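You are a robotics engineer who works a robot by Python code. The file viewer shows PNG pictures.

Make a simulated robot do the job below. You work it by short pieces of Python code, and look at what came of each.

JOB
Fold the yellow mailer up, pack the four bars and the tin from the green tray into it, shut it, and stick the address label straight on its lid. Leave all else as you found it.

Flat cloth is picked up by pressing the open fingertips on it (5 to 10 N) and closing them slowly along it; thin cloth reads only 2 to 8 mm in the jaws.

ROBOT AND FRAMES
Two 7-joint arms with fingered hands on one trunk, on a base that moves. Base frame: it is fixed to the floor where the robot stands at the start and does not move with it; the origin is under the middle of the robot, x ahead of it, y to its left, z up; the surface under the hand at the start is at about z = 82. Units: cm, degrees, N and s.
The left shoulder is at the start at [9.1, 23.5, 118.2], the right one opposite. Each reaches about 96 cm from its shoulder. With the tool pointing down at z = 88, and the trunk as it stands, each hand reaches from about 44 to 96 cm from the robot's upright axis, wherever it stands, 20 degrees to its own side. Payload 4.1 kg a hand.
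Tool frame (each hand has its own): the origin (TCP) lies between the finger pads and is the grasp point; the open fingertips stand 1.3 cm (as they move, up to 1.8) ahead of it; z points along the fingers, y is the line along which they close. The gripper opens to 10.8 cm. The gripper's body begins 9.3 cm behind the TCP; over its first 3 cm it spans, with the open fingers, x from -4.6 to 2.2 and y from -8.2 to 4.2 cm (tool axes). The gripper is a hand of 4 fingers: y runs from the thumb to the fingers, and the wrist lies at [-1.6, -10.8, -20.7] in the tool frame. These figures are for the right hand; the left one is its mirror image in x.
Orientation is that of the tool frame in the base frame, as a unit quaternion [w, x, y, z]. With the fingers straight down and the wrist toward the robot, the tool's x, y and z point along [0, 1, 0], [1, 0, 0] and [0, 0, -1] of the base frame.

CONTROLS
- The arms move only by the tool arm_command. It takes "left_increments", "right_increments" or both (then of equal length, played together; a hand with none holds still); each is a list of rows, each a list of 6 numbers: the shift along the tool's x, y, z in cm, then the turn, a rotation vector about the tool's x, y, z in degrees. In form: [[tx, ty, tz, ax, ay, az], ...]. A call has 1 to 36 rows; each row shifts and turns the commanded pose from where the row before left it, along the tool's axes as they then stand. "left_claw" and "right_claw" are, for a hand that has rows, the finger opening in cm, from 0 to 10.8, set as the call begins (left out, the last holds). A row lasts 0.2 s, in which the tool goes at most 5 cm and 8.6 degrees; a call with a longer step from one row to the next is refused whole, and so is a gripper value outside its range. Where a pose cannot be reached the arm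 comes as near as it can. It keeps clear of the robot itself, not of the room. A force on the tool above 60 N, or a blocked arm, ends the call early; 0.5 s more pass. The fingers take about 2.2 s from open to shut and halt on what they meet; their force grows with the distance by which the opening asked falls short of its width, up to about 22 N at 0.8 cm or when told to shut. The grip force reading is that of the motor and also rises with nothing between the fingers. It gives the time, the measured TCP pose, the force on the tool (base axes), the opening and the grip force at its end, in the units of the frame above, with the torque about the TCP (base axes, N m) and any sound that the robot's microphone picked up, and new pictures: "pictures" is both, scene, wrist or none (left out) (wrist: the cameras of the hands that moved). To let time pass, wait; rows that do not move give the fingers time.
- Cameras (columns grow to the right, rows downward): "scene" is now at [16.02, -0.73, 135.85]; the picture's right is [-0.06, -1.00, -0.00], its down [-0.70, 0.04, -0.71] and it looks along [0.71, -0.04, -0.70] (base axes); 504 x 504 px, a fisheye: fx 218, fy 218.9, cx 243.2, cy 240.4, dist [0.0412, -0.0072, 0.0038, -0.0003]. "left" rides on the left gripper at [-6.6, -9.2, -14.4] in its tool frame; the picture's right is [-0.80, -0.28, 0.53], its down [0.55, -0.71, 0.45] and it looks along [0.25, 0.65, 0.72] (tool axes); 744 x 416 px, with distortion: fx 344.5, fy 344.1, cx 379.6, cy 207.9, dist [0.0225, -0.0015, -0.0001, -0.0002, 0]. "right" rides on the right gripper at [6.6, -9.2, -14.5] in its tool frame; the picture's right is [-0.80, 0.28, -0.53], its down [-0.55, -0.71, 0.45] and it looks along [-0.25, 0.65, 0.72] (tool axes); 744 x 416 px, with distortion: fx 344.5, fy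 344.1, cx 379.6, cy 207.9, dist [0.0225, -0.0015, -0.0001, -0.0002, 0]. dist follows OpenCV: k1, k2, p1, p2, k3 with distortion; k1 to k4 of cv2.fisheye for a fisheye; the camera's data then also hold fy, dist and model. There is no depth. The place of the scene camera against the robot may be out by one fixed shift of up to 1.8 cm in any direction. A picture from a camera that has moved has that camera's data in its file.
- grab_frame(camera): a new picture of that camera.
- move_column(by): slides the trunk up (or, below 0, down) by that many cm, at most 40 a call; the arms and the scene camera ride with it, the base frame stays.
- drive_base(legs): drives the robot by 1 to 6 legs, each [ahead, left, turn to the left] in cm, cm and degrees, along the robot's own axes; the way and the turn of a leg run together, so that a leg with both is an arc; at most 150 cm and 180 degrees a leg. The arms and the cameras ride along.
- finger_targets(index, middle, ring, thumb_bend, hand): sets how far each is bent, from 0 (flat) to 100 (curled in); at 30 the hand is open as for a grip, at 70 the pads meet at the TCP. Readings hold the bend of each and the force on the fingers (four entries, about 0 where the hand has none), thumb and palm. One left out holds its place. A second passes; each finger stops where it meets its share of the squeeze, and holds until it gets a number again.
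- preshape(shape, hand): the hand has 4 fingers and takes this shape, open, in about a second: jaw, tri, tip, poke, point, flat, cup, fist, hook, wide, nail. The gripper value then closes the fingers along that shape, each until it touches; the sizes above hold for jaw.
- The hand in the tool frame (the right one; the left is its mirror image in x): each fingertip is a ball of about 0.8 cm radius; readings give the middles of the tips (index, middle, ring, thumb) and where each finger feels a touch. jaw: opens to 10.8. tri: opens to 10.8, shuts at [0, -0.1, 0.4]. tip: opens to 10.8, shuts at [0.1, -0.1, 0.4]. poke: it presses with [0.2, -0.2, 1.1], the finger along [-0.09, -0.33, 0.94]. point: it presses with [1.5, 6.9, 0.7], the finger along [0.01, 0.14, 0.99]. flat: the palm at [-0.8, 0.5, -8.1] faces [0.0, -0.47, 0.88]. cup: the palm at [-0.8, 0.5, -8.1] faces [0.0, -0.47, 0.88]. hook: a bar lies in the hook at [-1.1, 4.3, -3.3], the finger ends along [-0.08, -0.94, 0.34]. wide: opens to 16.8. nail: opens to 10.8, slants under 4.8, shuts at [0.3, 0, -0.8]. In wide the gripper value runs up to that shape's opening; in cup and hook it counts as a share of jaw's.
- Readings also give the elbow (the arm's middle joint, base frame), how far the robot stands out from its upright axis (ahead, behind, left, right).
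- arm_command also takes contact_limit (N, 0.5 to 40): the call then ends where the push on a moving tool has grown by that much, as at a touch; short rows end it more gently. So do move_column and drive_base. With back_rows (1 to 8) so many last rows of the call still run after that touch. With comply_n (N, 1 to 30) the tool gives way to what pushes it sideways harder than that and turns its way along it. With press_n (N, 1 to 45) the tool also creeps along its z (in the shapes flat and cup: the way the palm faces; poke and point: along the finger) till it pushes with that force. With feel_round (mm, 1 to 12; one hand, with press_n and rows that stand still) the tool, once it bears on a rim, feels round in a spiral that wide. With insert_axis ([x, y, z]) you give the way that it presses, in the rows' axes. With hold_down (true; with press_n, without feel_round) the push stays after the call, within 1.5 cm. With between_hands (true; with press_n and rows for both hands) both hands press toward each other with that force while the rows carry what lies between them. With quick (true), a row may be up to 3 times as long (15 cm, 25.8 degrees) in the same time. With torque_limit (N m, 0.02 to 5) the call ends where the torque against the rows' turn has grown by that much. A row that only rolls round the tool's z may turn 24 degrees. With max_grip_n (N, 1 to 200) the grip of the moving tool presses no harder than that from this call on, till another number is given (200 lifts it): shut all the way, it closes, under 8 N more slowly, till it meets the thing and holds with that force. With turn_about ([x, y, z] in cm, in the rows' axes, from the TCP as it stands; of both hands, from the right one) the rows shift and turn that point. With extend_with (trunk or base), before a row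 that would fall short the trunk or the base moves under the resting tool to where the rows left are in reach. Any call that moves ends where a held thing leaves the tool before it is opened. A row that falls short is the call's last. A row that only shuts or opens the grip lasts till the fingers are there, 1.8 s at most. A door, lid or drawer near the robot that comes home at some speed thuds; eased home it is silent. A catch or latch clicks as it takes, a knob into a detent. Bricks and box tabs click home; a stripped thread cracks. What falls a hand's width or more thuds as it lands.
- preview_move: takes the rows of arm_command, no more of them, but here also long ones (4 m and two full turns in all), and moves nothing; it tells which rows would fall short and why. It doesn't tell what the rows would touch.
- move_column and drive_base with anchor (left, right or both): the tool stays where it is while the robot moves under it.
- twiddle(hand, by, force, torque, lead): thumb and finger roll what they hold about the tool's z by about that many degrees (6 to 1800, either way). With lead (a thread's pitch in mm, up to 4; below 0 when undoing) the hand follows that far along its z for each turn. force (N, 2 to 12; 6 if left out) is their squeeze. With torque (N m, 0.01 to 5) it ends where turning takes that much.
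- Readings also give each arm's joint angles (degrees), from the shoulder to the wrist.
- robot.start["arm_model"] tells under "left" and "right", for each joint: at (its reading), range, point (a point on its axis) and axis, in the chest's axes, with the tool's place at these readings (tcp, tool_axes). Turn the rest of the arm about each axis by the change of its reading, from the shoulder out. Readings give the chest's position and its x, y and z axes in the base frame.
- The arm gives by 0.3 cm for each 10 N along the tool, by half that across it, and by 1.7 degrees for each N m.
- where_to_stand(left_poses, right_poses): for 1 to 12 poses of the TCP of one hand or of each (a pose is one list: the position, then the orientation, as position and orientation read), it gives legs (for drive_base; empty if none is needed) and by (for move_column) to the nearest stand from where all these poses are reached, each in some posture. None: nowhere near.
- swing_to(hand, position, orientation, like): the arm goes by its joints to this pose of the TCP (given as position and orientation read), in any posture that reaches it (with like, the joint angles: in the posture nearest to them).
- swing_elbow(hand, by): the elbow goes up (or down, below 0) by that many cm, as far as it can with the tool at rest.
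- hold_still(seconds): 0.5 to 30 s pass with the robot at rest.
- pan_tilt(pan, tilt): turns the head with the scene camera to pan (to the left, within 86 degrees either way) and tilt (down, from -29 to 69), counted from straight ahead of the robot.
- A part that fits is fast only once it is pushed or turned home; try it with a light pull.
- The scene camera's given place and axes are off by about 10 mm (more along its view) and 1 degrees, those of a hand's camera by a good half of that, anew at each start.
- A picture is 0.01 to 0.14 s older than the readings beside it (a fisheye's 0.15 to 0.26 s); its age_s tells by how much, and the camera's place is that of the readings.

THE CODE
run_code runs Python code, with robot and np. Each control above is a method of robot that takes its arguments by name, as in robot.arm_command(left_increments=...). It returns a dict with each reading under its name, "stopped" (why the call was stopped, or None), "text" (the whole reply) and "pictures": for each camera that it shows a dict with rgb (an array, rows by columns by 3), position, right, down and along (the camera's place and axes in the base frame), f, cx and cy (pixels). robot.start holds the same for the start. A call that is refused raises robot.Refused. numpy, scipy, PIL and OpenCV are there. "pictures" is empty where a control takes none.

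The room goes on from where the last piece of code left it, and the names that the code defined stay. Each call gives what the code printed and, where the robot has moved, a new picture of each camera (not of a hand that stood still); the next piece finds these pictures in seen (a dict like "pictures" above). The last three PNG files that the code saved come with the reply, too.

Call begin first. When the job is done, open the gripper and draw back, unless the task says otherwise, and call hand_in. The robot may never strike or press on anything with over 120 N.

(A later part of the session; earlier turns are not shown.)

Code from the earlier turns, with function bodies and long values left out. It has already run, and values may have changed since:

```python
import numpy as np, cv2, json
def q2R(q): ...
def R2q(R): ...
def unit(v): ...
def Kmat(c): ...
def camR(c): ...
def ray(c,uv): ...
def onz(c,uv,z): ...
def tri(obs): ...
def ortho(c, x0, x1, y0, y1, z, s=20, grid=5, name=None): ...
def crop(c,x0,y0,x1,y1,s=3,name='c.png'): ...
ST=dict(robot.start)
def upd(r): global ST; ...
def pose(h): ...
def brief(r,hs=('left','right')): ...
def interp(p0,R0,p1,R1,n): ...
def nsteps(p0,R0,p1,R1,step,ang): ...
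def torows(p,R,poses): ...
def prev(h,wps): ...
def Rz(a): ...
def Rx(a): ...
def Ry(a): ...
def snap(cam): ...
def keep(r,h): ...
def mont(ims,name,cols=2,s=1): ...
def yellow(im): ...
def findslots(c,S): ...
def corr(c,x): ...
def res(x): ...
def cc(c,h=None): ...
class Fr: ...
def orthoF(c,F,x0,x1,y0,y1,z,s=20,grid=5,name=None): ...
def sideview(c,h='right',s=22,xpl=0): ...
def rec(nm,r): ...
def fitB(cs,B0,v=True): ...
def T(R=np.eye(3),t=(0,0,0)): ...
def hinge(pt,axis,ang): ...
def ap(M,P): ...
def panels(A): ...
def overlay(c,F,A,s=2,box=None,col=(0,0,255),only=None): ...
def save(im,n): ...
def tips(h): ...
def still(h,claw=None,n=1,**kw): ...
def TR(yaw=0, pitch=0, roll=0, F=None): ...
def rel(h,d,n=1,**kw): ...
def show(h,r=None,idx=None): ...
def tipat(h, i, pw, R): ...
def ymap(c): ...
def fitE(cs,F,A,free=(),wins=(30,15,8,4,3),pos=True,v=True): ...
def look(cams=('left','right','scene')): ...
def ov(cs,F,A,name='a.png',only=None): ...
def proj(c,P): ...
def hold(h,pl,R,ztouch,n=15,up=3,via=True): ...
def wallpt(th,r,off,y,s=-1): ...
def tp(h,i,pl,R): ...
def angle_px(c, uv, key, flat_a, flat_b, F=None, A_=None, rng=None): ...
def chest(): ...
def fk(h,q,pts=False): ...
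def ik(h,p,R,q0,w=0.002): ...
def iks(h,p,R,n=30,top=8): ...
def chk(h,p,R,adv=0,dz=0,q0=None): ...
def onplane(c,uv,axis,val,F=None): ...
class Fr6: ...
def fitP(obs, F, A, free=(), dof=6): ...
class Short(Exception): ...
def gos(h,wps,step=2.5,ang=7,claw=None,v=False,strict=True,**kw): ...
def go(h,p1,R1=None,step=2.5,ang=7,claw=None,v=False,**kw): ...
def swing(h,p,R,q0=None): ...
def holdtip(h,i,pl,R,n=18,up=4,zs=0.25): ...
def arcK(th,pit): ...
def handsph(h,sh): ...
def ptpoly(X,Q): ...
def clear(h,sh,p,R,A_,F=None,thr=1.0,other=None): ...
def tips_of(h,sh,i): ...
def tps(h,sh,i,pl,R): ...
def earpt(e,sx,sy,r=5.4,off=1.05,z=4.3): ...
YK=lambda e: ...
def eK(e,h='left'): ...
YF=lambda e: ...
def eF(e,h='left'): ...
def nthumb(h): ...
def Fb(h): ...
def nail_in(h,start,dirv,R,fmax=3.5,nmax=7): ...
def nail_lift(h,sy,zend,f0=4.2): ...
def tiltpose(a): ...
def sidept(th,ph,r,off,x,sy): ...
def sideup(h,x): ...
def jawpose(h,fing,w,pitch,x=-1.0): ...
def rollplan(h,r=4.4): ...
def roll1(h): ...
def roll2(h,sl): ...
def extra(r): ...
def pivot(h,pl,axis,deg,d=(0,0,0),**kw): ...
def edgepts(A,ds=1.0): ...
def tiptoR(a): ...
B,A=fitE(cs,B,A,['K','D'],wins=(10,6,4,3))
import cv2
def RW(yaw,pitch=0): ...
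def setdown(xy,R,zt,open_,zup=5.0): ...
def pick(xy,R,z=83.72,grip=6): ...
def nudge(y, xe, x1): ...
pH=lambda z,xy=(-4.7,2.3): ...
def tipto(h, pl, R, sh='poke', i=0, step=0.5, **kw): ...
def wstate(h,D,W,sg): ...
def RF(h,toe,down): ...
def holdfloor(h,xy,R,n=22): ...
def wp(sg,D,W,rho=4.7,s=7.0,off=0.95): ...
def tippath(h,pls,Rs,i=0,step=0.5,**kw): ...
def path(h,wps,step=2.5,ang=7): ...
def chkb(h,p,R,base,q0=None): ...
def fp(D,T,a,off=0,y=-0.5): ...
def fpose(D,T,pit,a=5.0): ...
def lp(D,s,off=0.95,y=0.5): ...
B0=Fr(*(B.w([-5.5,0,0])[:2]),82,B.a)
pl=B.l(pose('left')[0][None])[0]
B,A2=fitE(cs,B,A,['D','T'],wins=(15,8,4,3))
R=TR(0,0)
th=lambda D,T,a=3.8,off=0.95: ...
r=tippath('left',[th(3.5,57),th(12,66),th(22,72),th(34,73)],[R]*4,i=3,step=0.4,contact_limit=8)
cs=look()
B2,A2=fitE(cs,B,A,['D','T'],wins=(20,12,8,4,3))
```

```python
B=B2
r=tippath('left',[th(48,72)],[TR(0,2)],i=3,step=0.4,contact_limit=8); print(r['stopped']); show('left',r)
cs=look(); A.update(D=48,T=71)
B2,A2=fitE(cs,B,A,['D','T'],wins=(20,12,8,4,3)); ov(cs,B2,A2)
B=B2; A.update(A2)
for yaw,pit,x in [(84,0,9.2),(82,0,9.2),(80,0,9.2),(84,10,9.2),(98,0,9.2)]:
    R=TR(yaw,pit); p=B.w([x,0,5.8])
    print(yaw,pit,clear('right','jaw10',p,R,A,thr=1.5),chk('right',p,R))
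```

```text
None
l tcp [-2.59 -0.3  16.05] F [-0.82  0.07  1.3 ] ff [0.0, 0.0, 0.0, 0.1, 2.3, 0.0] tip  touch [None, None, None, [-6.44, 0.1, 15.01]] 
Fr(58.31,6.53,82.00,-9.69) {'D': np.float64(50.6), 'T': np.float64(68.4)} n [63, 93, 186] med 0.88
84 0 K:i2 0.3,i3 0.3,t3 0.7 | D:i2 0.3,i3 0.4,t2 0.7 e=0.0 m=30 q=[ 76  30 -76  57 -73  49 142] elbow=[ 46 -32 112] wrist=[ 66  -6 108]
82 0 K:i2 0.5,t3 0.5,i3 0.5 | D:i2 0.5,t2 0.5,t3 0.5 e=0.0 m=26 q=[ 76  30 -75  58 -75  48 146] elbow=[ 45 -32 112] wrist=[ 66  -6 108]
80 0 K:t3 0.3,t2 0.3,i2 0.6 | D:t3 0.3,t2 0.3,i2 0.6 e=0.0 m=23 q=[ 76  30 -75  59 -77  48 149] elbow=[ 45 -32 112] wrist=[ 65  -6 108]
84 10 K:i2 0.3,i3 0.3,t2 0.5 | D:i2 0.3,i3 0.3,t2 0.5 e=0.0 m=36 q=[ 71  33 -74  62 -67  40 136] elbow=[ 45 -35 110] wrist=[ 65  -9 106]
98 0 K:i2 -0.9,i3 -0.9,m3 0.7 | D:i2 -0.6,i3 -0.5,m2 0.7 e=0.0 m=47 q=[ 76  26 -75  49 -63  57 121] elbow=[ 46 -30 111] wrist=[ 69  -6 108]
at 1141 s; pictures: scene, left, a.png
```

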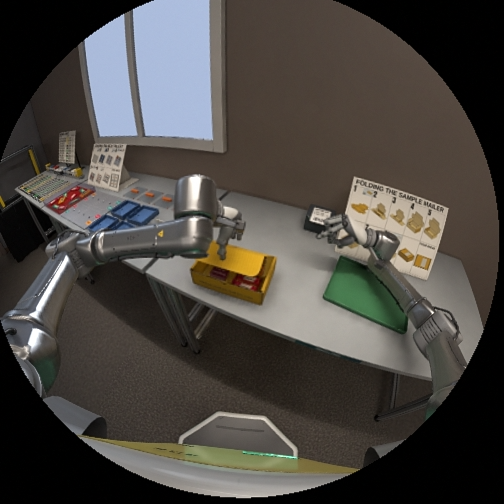

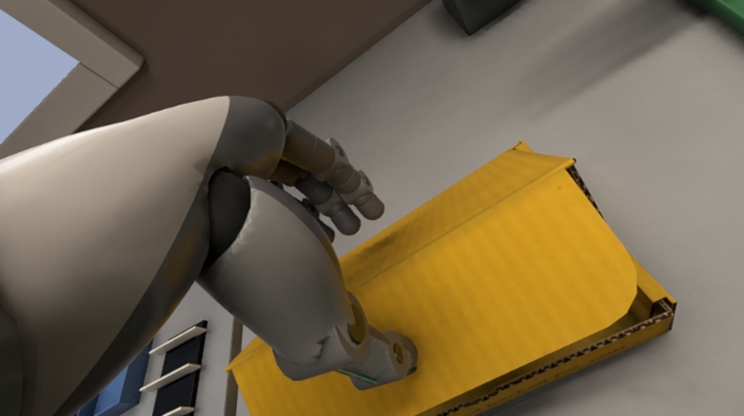

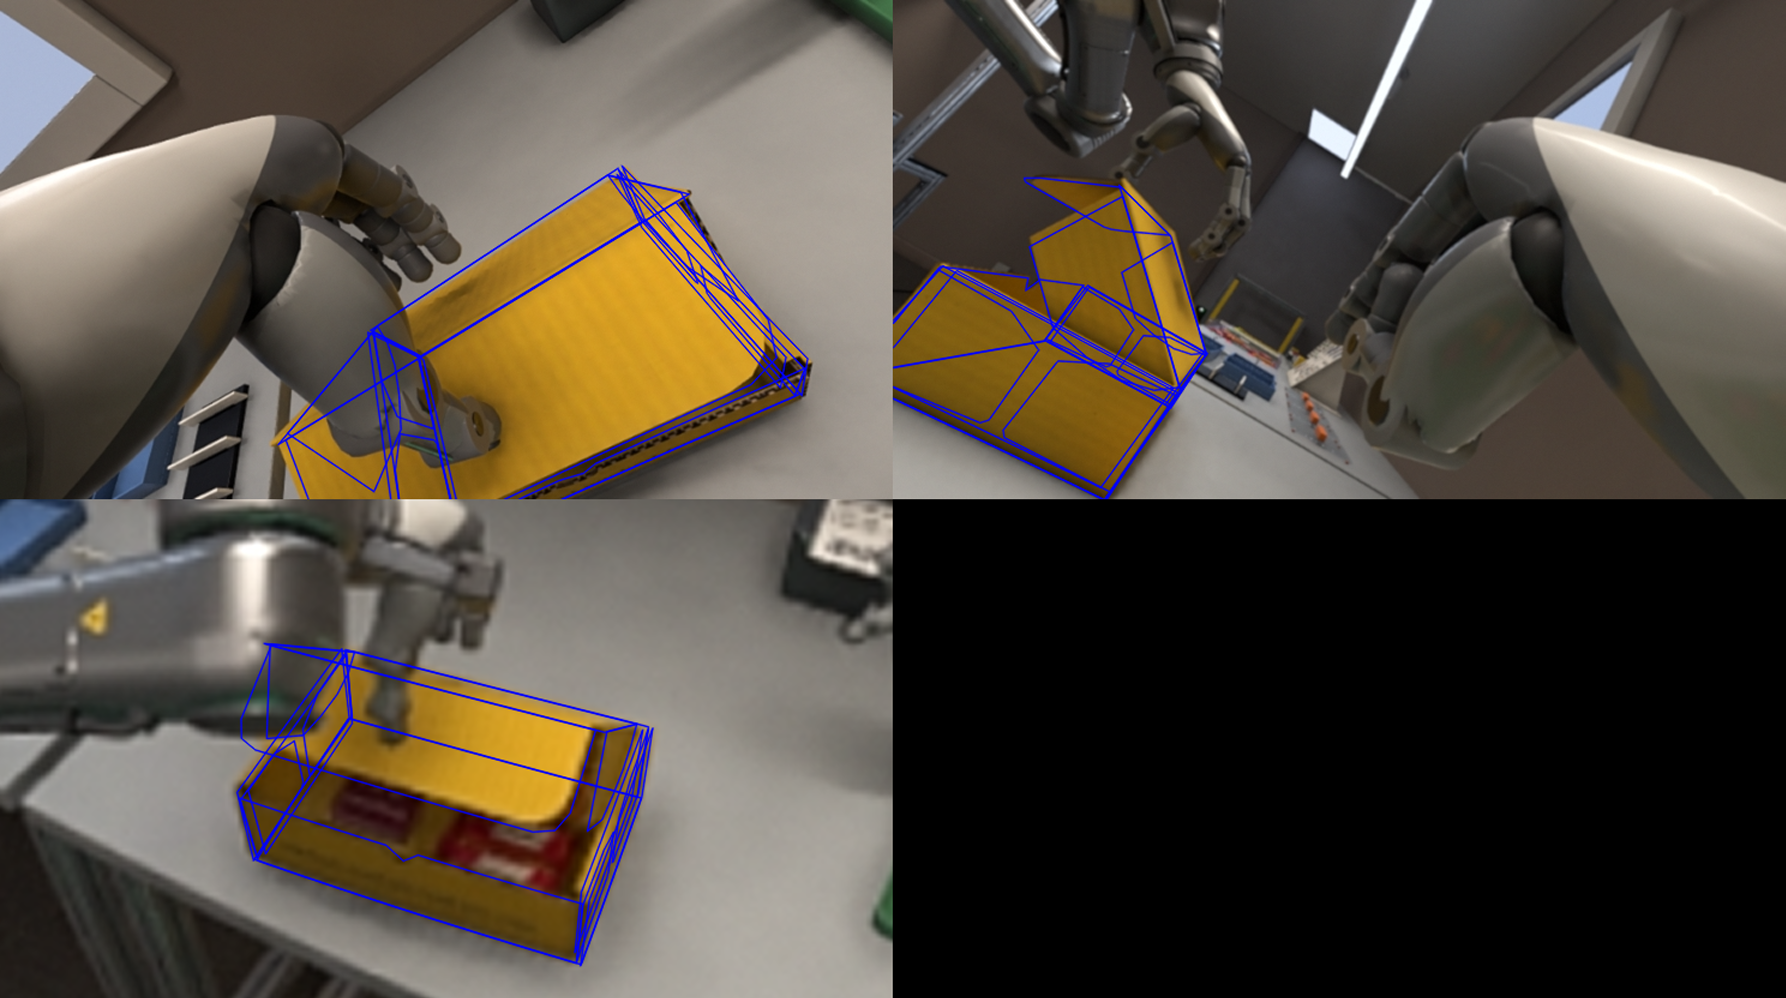

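```python
RB=TR(82,0)
r=gos('right',[(B.w([13,-20,15]),TR(88,30))])
r=robot.preshape(shape='jaw',hand='right'); upd(r)
r=gos('right',[(B.w([14.5,-8,11]),TR(84,8)),(B.w([14,0,5.8]),RB)],claw=10,contact_limit=4); print(r['stopped'])
r=go('right',B.w([9.6,0,5.8]),RB,step=0.6,contact_limit=2); print(r['stopped']); show('right',r)
print(B.l(tips('right')),ST['right_joint angles']); show('left',r)
cs=look()
B2,A2=fitE(cs,B,A,['D','T'],wins=(10,6,4,3)); ov(cs,B2,A2)
```

```text
None
None
r tcp [9.5  0.16 5.76] F [-0.12  0.69 -0.6 ] ff [0.1, 0.0, 0.1, 0.0, 0.1, 0.0] tip  touch None 
[[ 9.45  6.01  5.29]
 [11.27  5.75  5.31]
 [13.12  5.52  5.74]
 [ 9.43 -5.59  5.46]] [80.9, 31.5, -85.8, 59.5, -64.8, 42.4, 144.1]
l tcp [-2.61  0.03 16.02] F [-1.51 -1.27  1.7 ] ff [0.1, 0.0, 0.0, 0.0, 1.8, 0.0] tip  touch [None, None, None, [-6.45, 0.47, 15.03]] 
Fr(58.40,6.51,82.00,-10.38) {'D': np.float64(51.9), 'T': np.float64(56.2)} n [65, 6, 180] med 0.83
at 1156 s; pictures: scene, right, a.png
```

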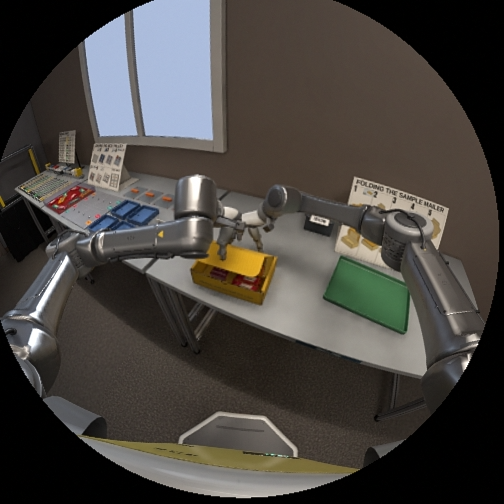

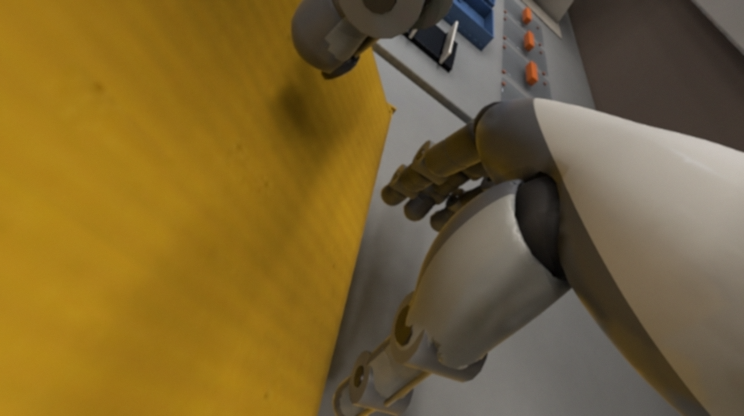

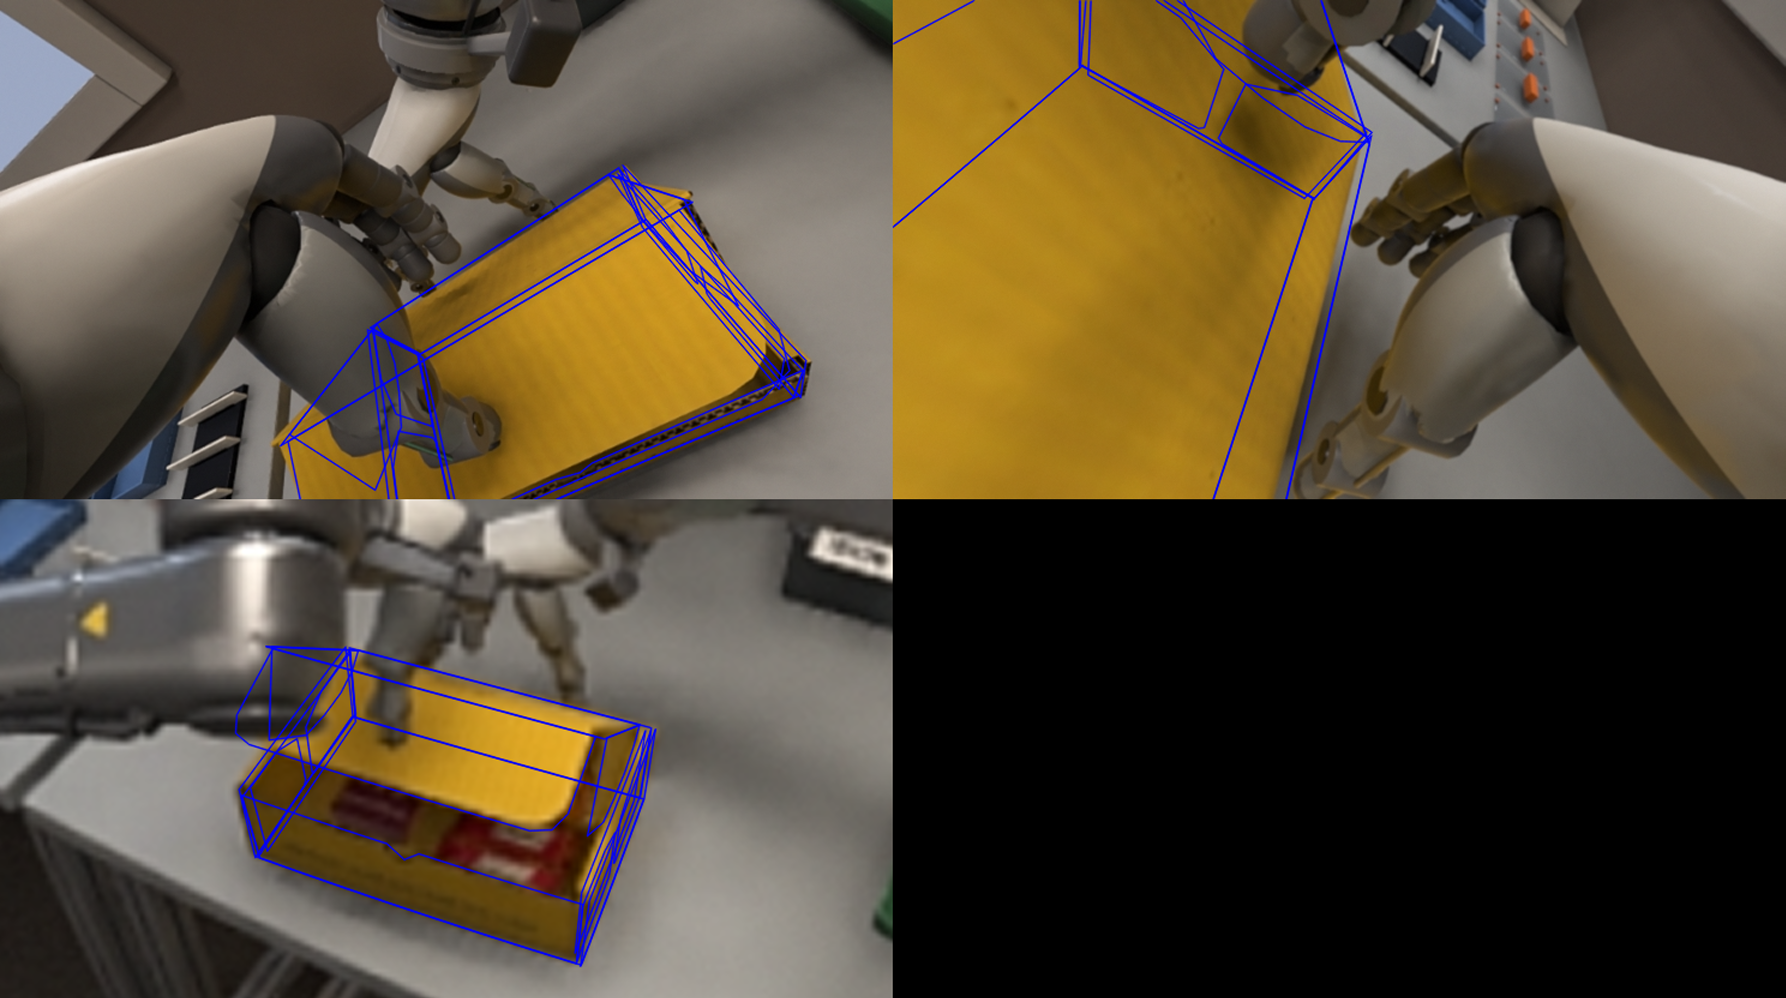

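```python
r=go('right',B.w([8.85,0,5.8]),RB,step=0.25); show('right',r)
p,Rm=pose('left'); TL=(tips('left')-p)@Rm; print(TL)
def pose2(D,T,a,gap=0.0,y=0.0):
    P3=fp(D,T,a,0.95,y)
    d=np.radians(D); n=np.array([np.cos(d),0,np.sin(d)]); H=np.array([7.6,0,7.2])
    best=None
    for pit in np.arange(-30,60,0.1):
        Rl=B.R.T@TR(0,pit); p=P3-Rl@TL[3]
        hh=min((p+Rl@TL[i]-H)@n for i in range(3))-0.95-gap
        if best is None or abs(hh)<best[0]: best=(abs(hh),pit,p)
    return B.w(best[2]),TR(0,best[1]),best[1]
for a_ in [(52,60,5.0),(55,80,4.8),(58,92,4.5),(60,100,4.3),(66,101,4.3),(70,101,4.3)]:
    p,R,pit=pose2(*a_); print(a_,round(pit,1),np.round(fp(a_[0],a_[1],6.3),2),np.round(fp(*a_,0.95),2),chk('left',p,R)[:45])
r=gos('left',[pose2(50.5,64,4.2,0.3)[:2],pose2(52,60,5.0)[:2]],step=0.3,ang=2,contact_limit=6); print(r['stopped']); show('left',r)
cs=look(); A.update(D=52,T=60)
B2,A2=fitE(cs,B,A,['D','T'],wins=(10,6,4,3),pos=False); ov(cs,B2,A2)
```

```text
r tcp [8.8  0.07 5.87] F [0.36 0.26 0.  ] ff [0.1, 0.0, 0.0, 0.0, 0.0, 0.0] tip  touch None 
[[-0.84  4.22  0.37]
 [ 0.95  4.24  0.33]
 [ 2.78  4.24  0.11]
 [ 0.49 -4.33  0.28]]
(52, 60, 5.0) -3.2 [-9.55 -0.5  13.67] [-8.7  -0.5  15.04] e=0.0 m=16 q=[ 62  44 -56 128  48 -94  72] el
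(55, 80, 4.8) 5.7 [-8.61 -0.5  10.98] [-8.22 -0.5  12.71] e=0.0 m=13 q=[ 58  44 -60 131  33 -90  73] el
(58, 92, 4.5) 8.5 [-7.72 -0.5   9.35] [-7.64 -0.5  11.38] e=0.0 m=14 q=[ 56  44 -61 130  28 -88  73] el
(60, 100, 4.3) 9.3 [-6.98 -0.5   8.45] [-7.19 -0.5  10.66] e=0.0 m=15 q=[ 55  44 -62 129  26 -86  73] el
(66, 101, 4.3) 15.4 [-6.93 -0.5   6.9 ] [-7.4  -0.5   9.06] e=0.0 m=13 q=[ 51  44 -64 131  15 -84  75] el
(70, 101, 4.3) 19.4 [-6.87 -0.5   5.89] [-7.5  -0.5   8.01] e=0.0 m=13 q=[ 48  44 -66 131   7 -82  75] el
None
l tcp [-4.34 -0.58 15.24] F [0.19 0.64 0.9 ] ff [0.1, 0.0, 0.0, 0.0, 0.8, 0.0] tip  touch [None, None, None, [-8.42, -0.07, 14.5]] 
Fr(58.37,6.53,82.00,-9.69) {'D': np.float64(55.4), 'T': np.float64(40.1)} n [94, 4, 183] med 0.88
at 1160 s; pictures: scene, right, left, a.png
```

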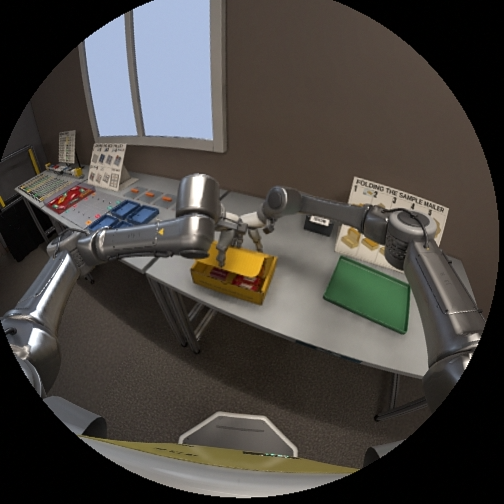

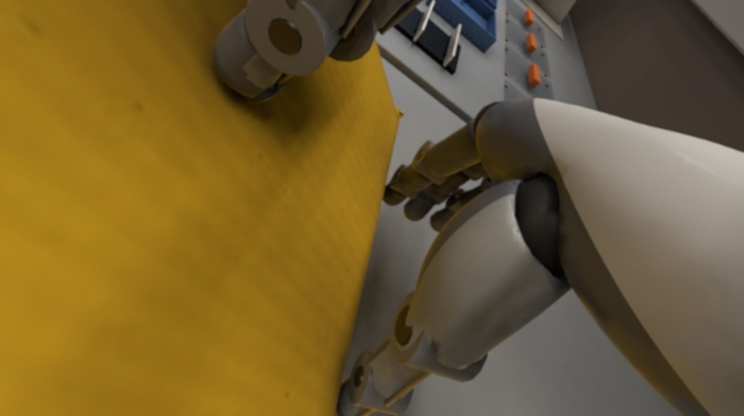

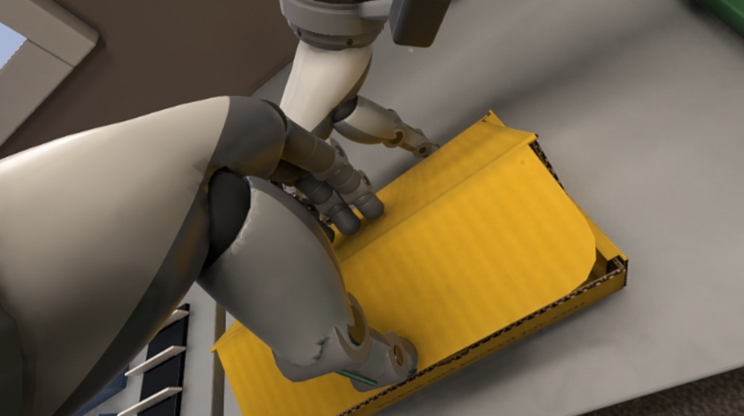

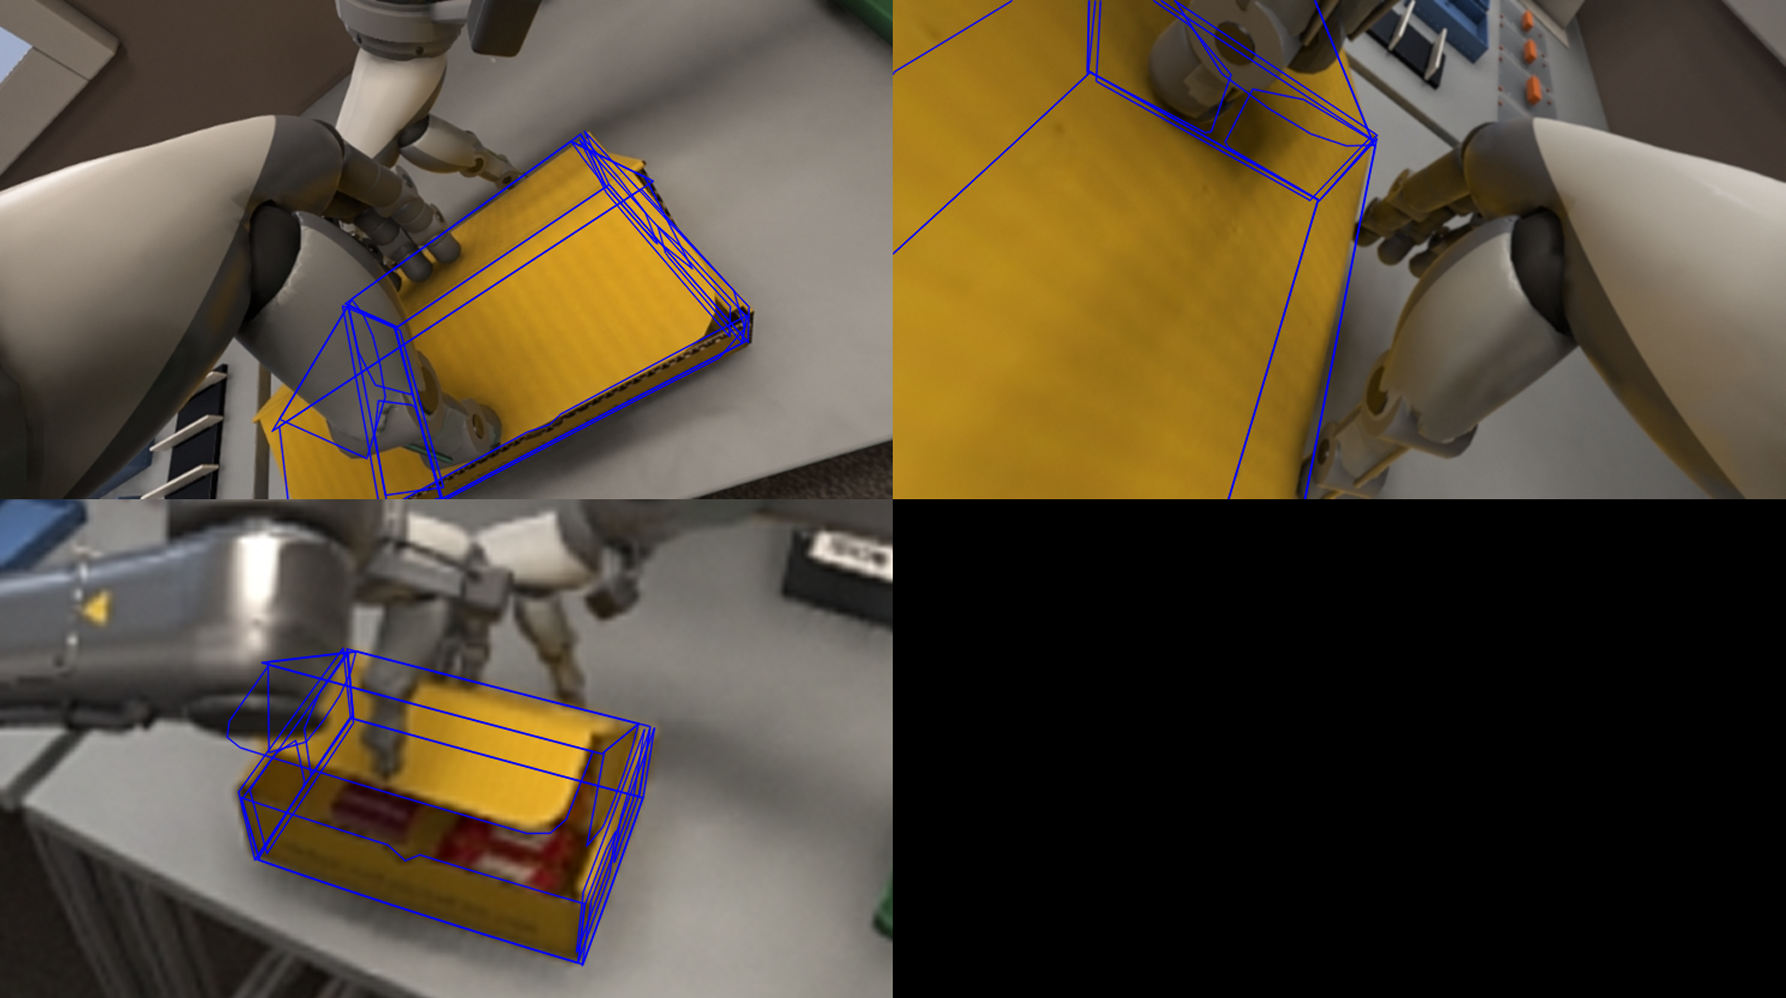

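```python
r=gos('left',[pose2(54,72,4.9)[:2],pose2(56,82,4.7)[:2],pose2(58,92,4.5)[:2]],step=0.25,ang=2,contact_limit=12); print(r['stopped']); show('left',r); show('right',r)
cs=look(); A.update(D=58,T=91)
ov(cs,B,A)
save(cv2.resize(cs[0]['rgb'],None,fx=2,fy=2,interpolation=cv2.INTER_CUBIC),'l.png')
```

```text
None
l tcp [-3.45 -0.57 12.26] F [-2.89  0.32  1.9 ] ff [0.9, 0.2, 0.1, 0.1, 3.3, 0.0] tip  touch [[0.2, -1.35, 11.89], [0.23, 0.46, 11.79], None, [-7.2, -0.1, 10.87]] 
r tcp [8.8  0.09 5.85] F [ 2.07  0.35 -0.2 ] ff [0.4, 0.0, 0.0, 0.0, 1.3, 0.0] tip  touch [[7.8, 5.64, 6.86], None, None, [7.84, -5.67, 6.81]]
at 1163 s; pictures: scene, left, a.png, l.png
```

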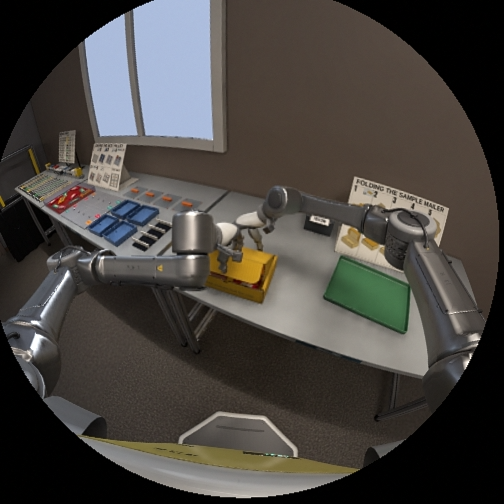

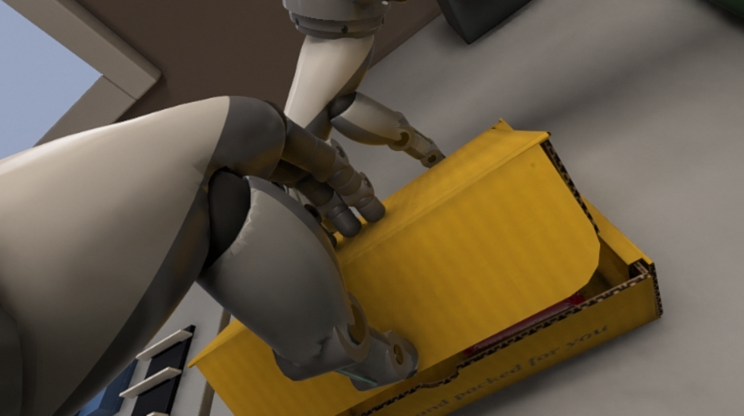

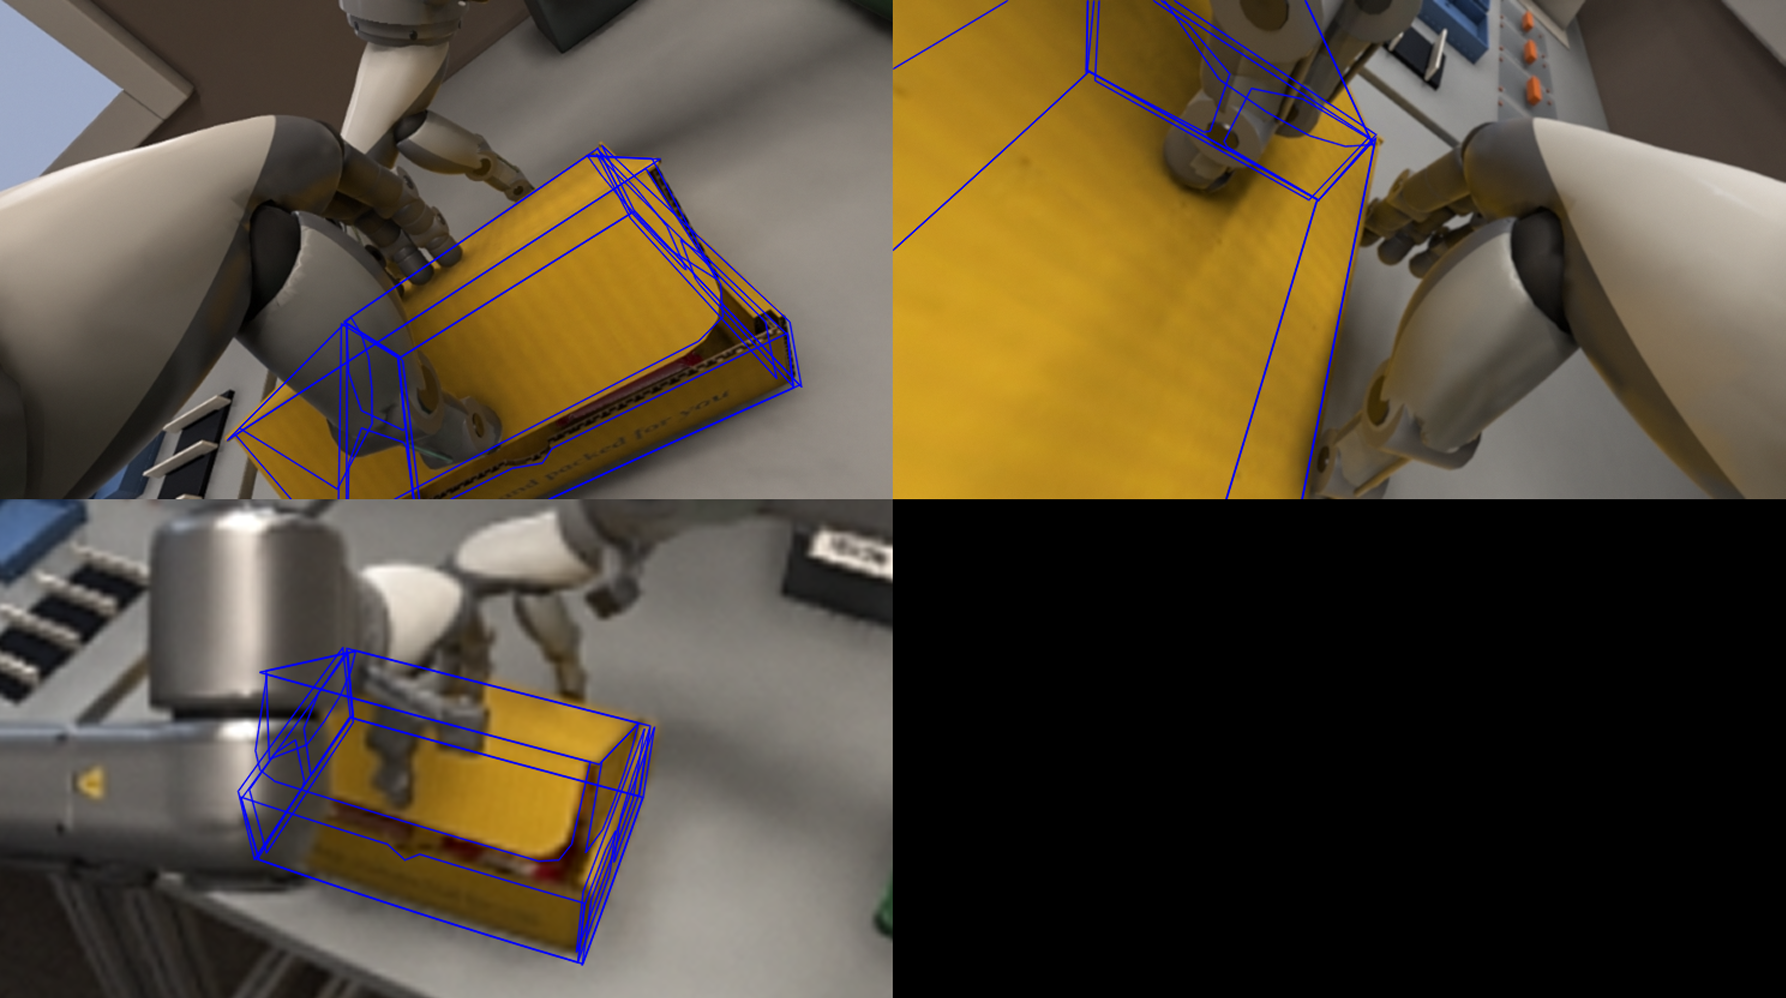

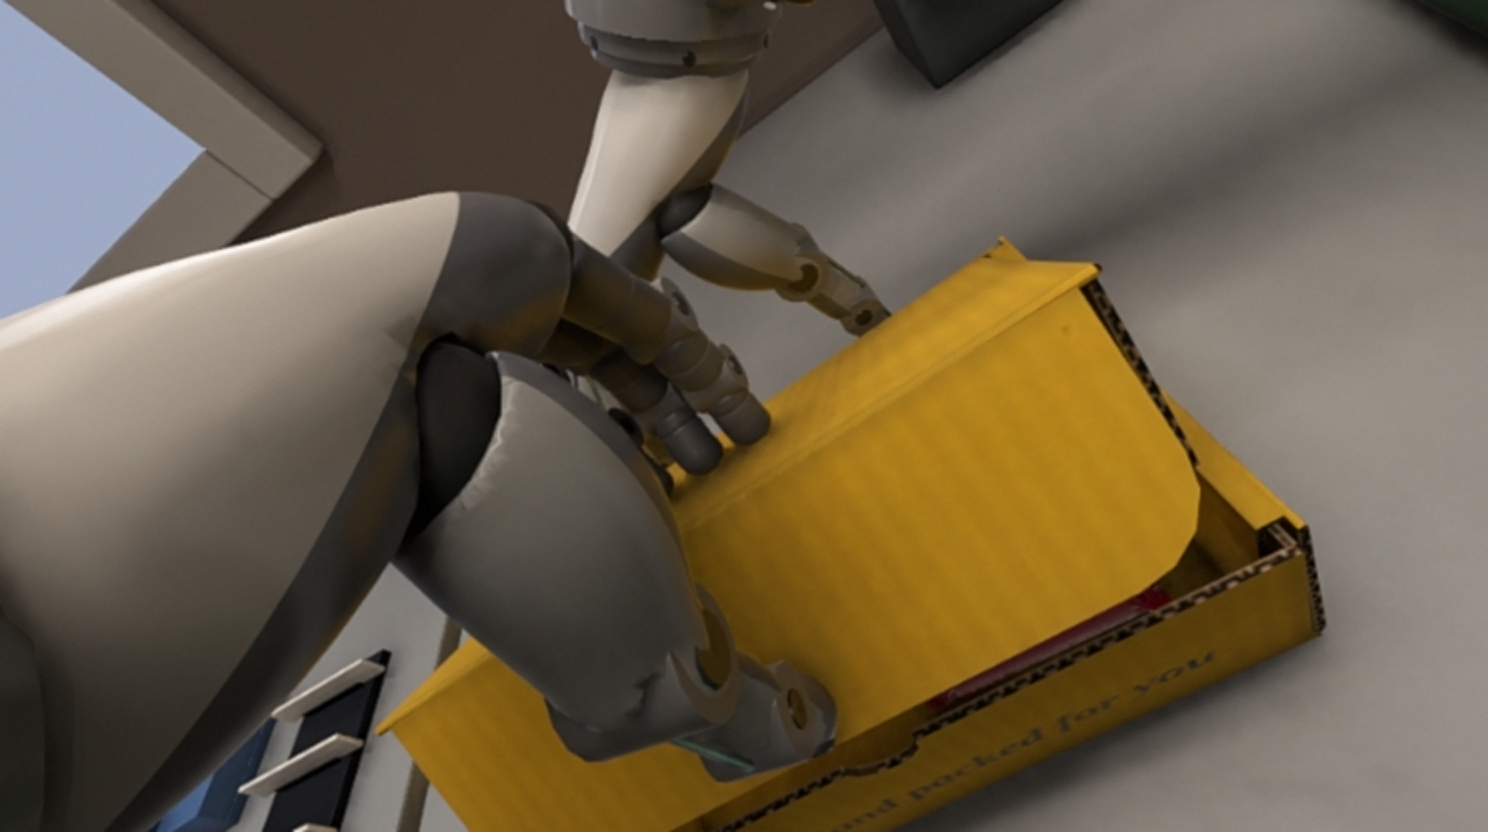

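```python
B=Fr(*(B.w([0.2,0,0])[:2]),82,B.a)
r=gos('left',[pose2(60.5,99,4.3)[:2],pose2(63.5,100,4.3)[:2]],step=0.2,ang=1.5,contact_limit=8); print(r['stopped']); show('left',r); show('right',r)
cs=look(); A.update(D=63.5,T=99.5)
ov(cs,B,A)
save(cv2.resize(cs[0]['rgb'],None,fx=2,fy=2,interpolation=cv2.INTER_CUBIC),'l.png')
```

```text
None
l tcp [-3.3  -0.37 10.89] F [-3.    0.91  1.4 ] ff [0.1, 0.1, 0.0, 0.0, 3.4, 0.0] tip  touch [None, None, None, [-7.13, 0.09, 9.44]] 
r tcp [8.62 0.07 5.88] F [ 2.65 -0.06  0.  ] ff [1.0, 0.1, 0.0, 0.0, 1.5, 0.0] tip  touch [[7.72, 5.76, 6.9], None, None, [7.71, -5.51, 6.82]]
at 1166 s; pictures: scene, right, left, a.png, l.png
```

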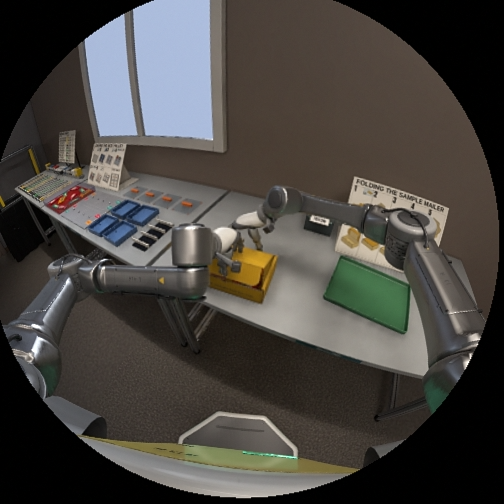

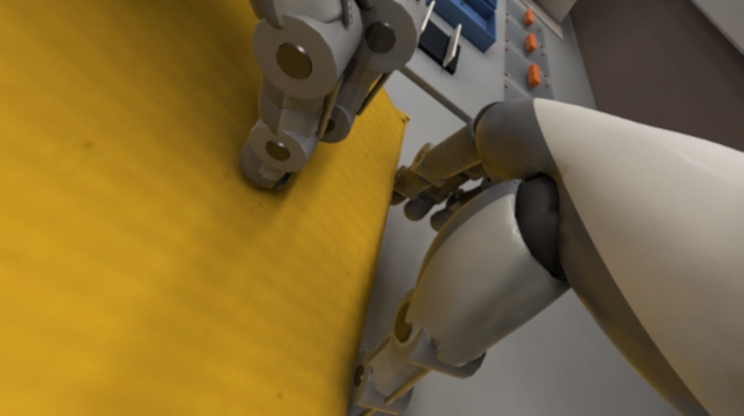

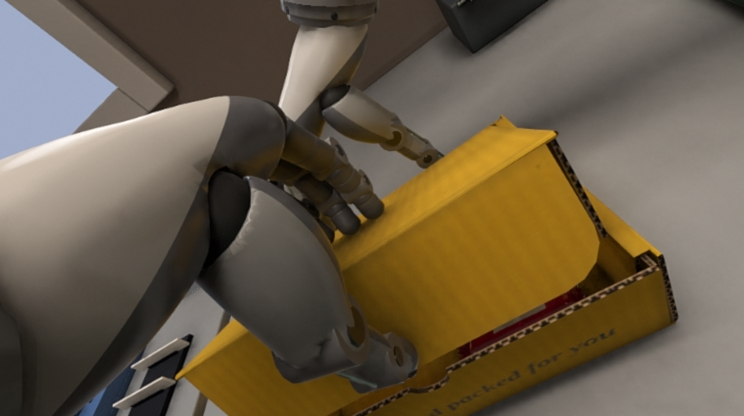

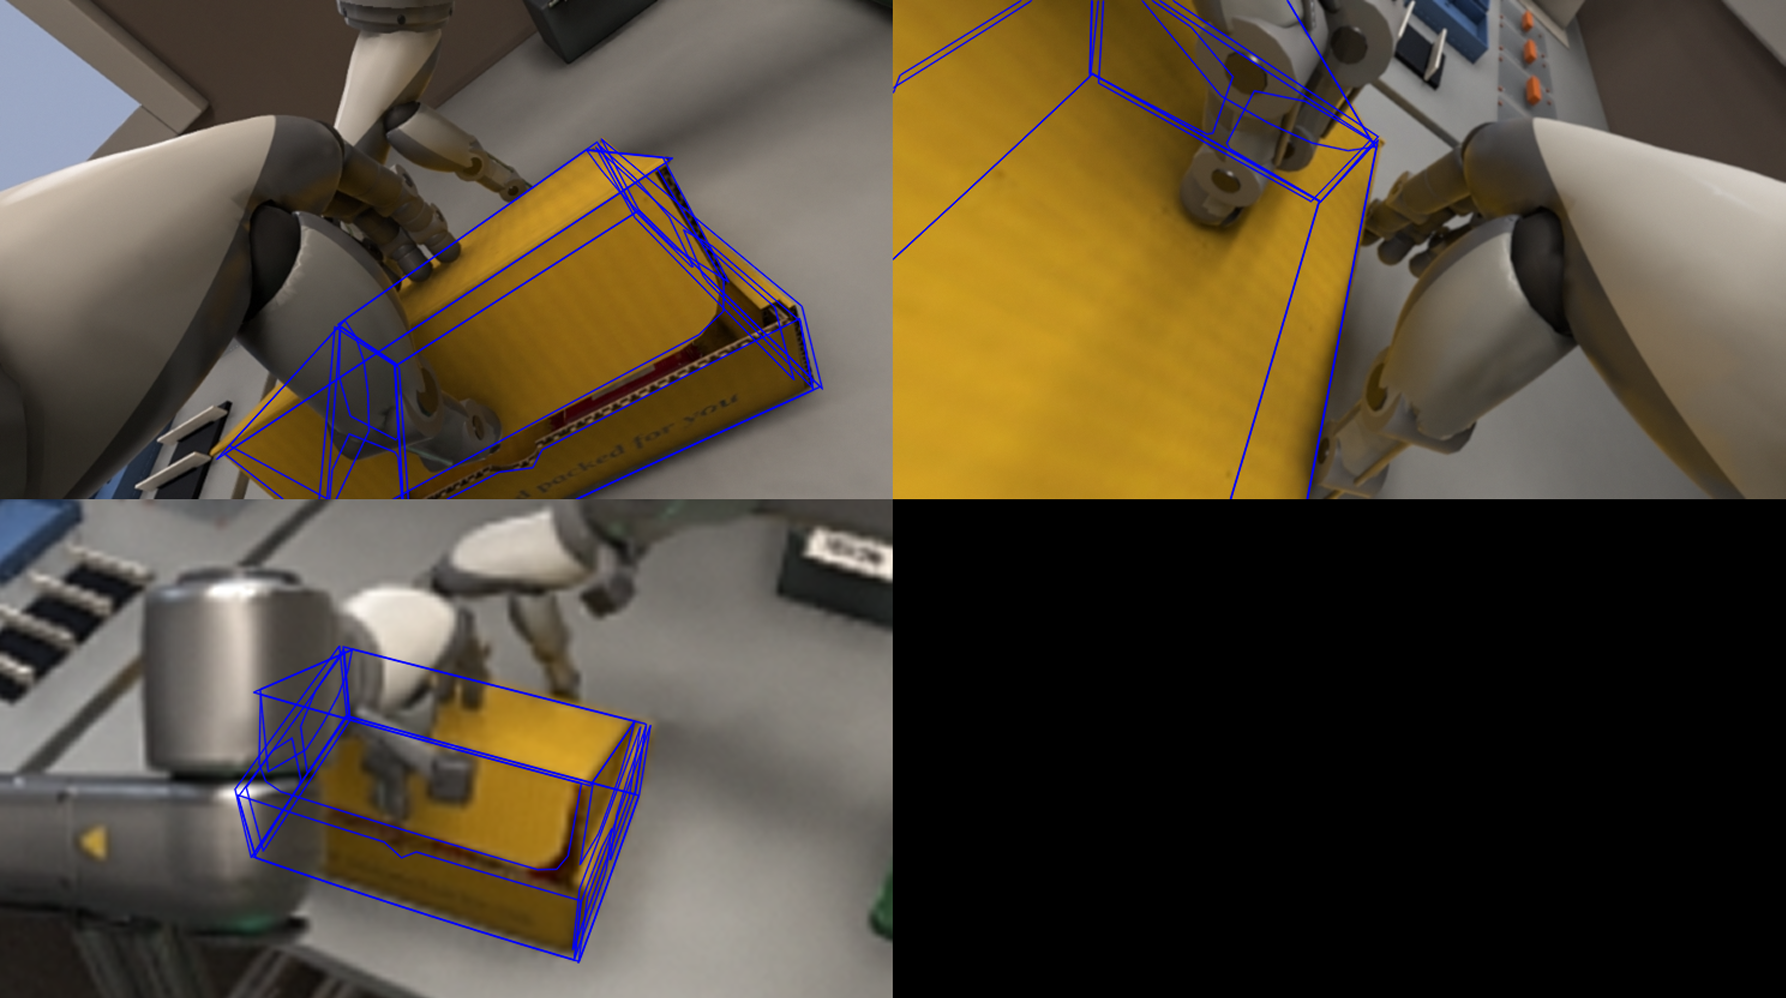

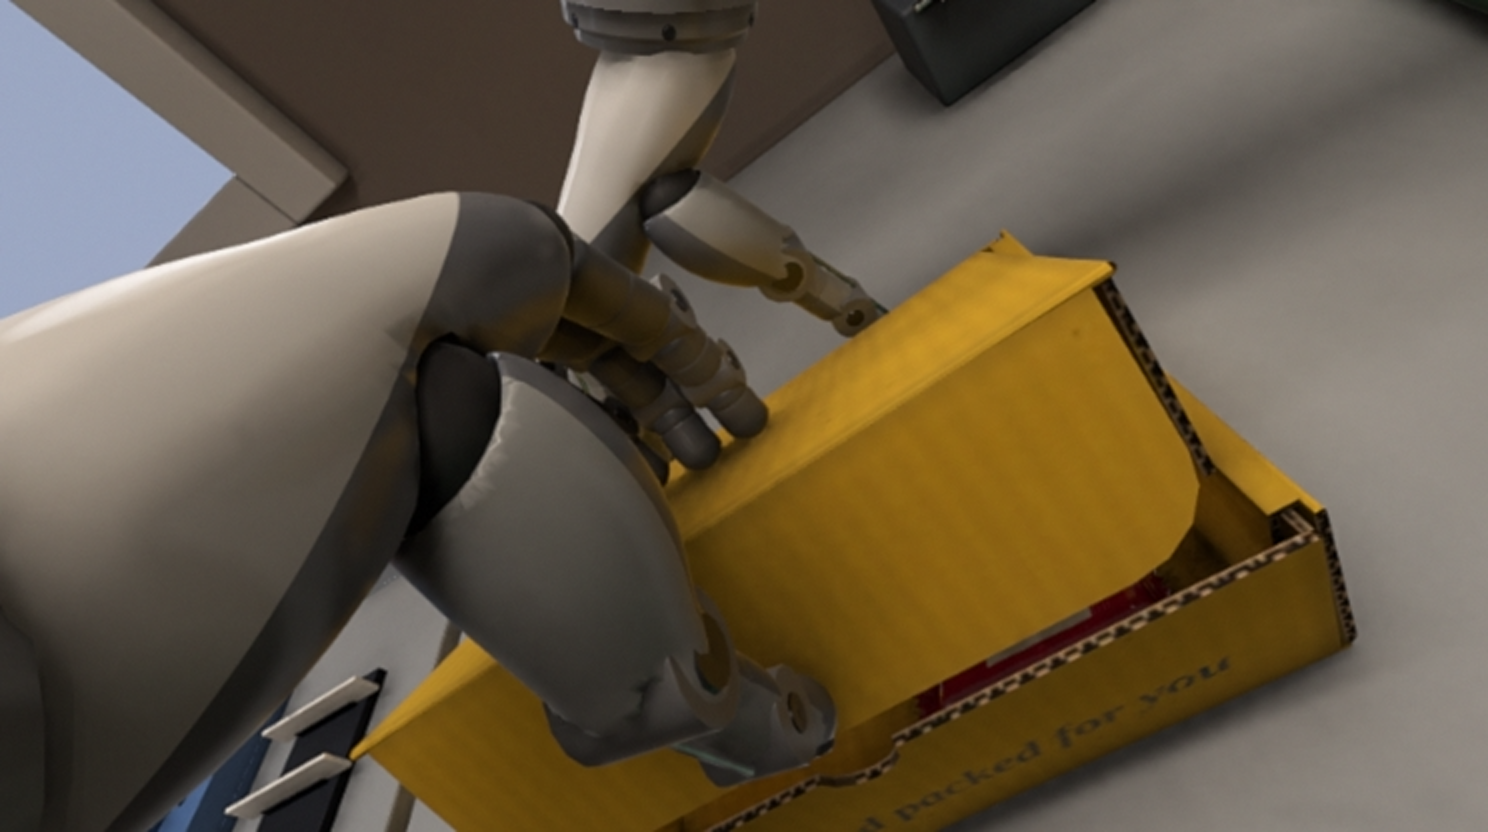

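```python
r=gos('left',[pose2(67,99.5,4.2)[:2],pose2(70.5,98.5,4.0)[:2]],step=0.2,ang=1.5,contact_limit=5); print(r['stopped']); show('left',r); show('right',r)
c=look(('left',))[0]; save(cv2.resize(c['rgb'],None,fx=2,fy=2,interpolation=cv2.INTER_CUBIC),'l.png')
print(ST['left_bend'],ST['left_elbow'])
```

```text
None
l tcp [-3.5  -0.52 10.15] F [-1.97 -0.34  2.2 ] ff [0.7, 1.0, 0.0, 0.0, 2.5, 0.0] tip  touch [[0.49, -1.45, 10.37], [0.64, 0.4, 10.28], None, [-6.71, -0.05, 8.45]] 
r tcp [8.62 0.09 5.84] F [ 3.17 -0.17  0.  ] ff [0.6, 0.0, 0.1, 0.0, 2.0, 0.0] tip  touch [[7.81, 5.71, 6.8], None, None, [7.65, -5.34, 6.68]] 
[44.0, 44.0, 44.0, 44.0] [29.39, 42.23, 100.87]
at 1167 s; pictures: scene, right, left, l.png
```

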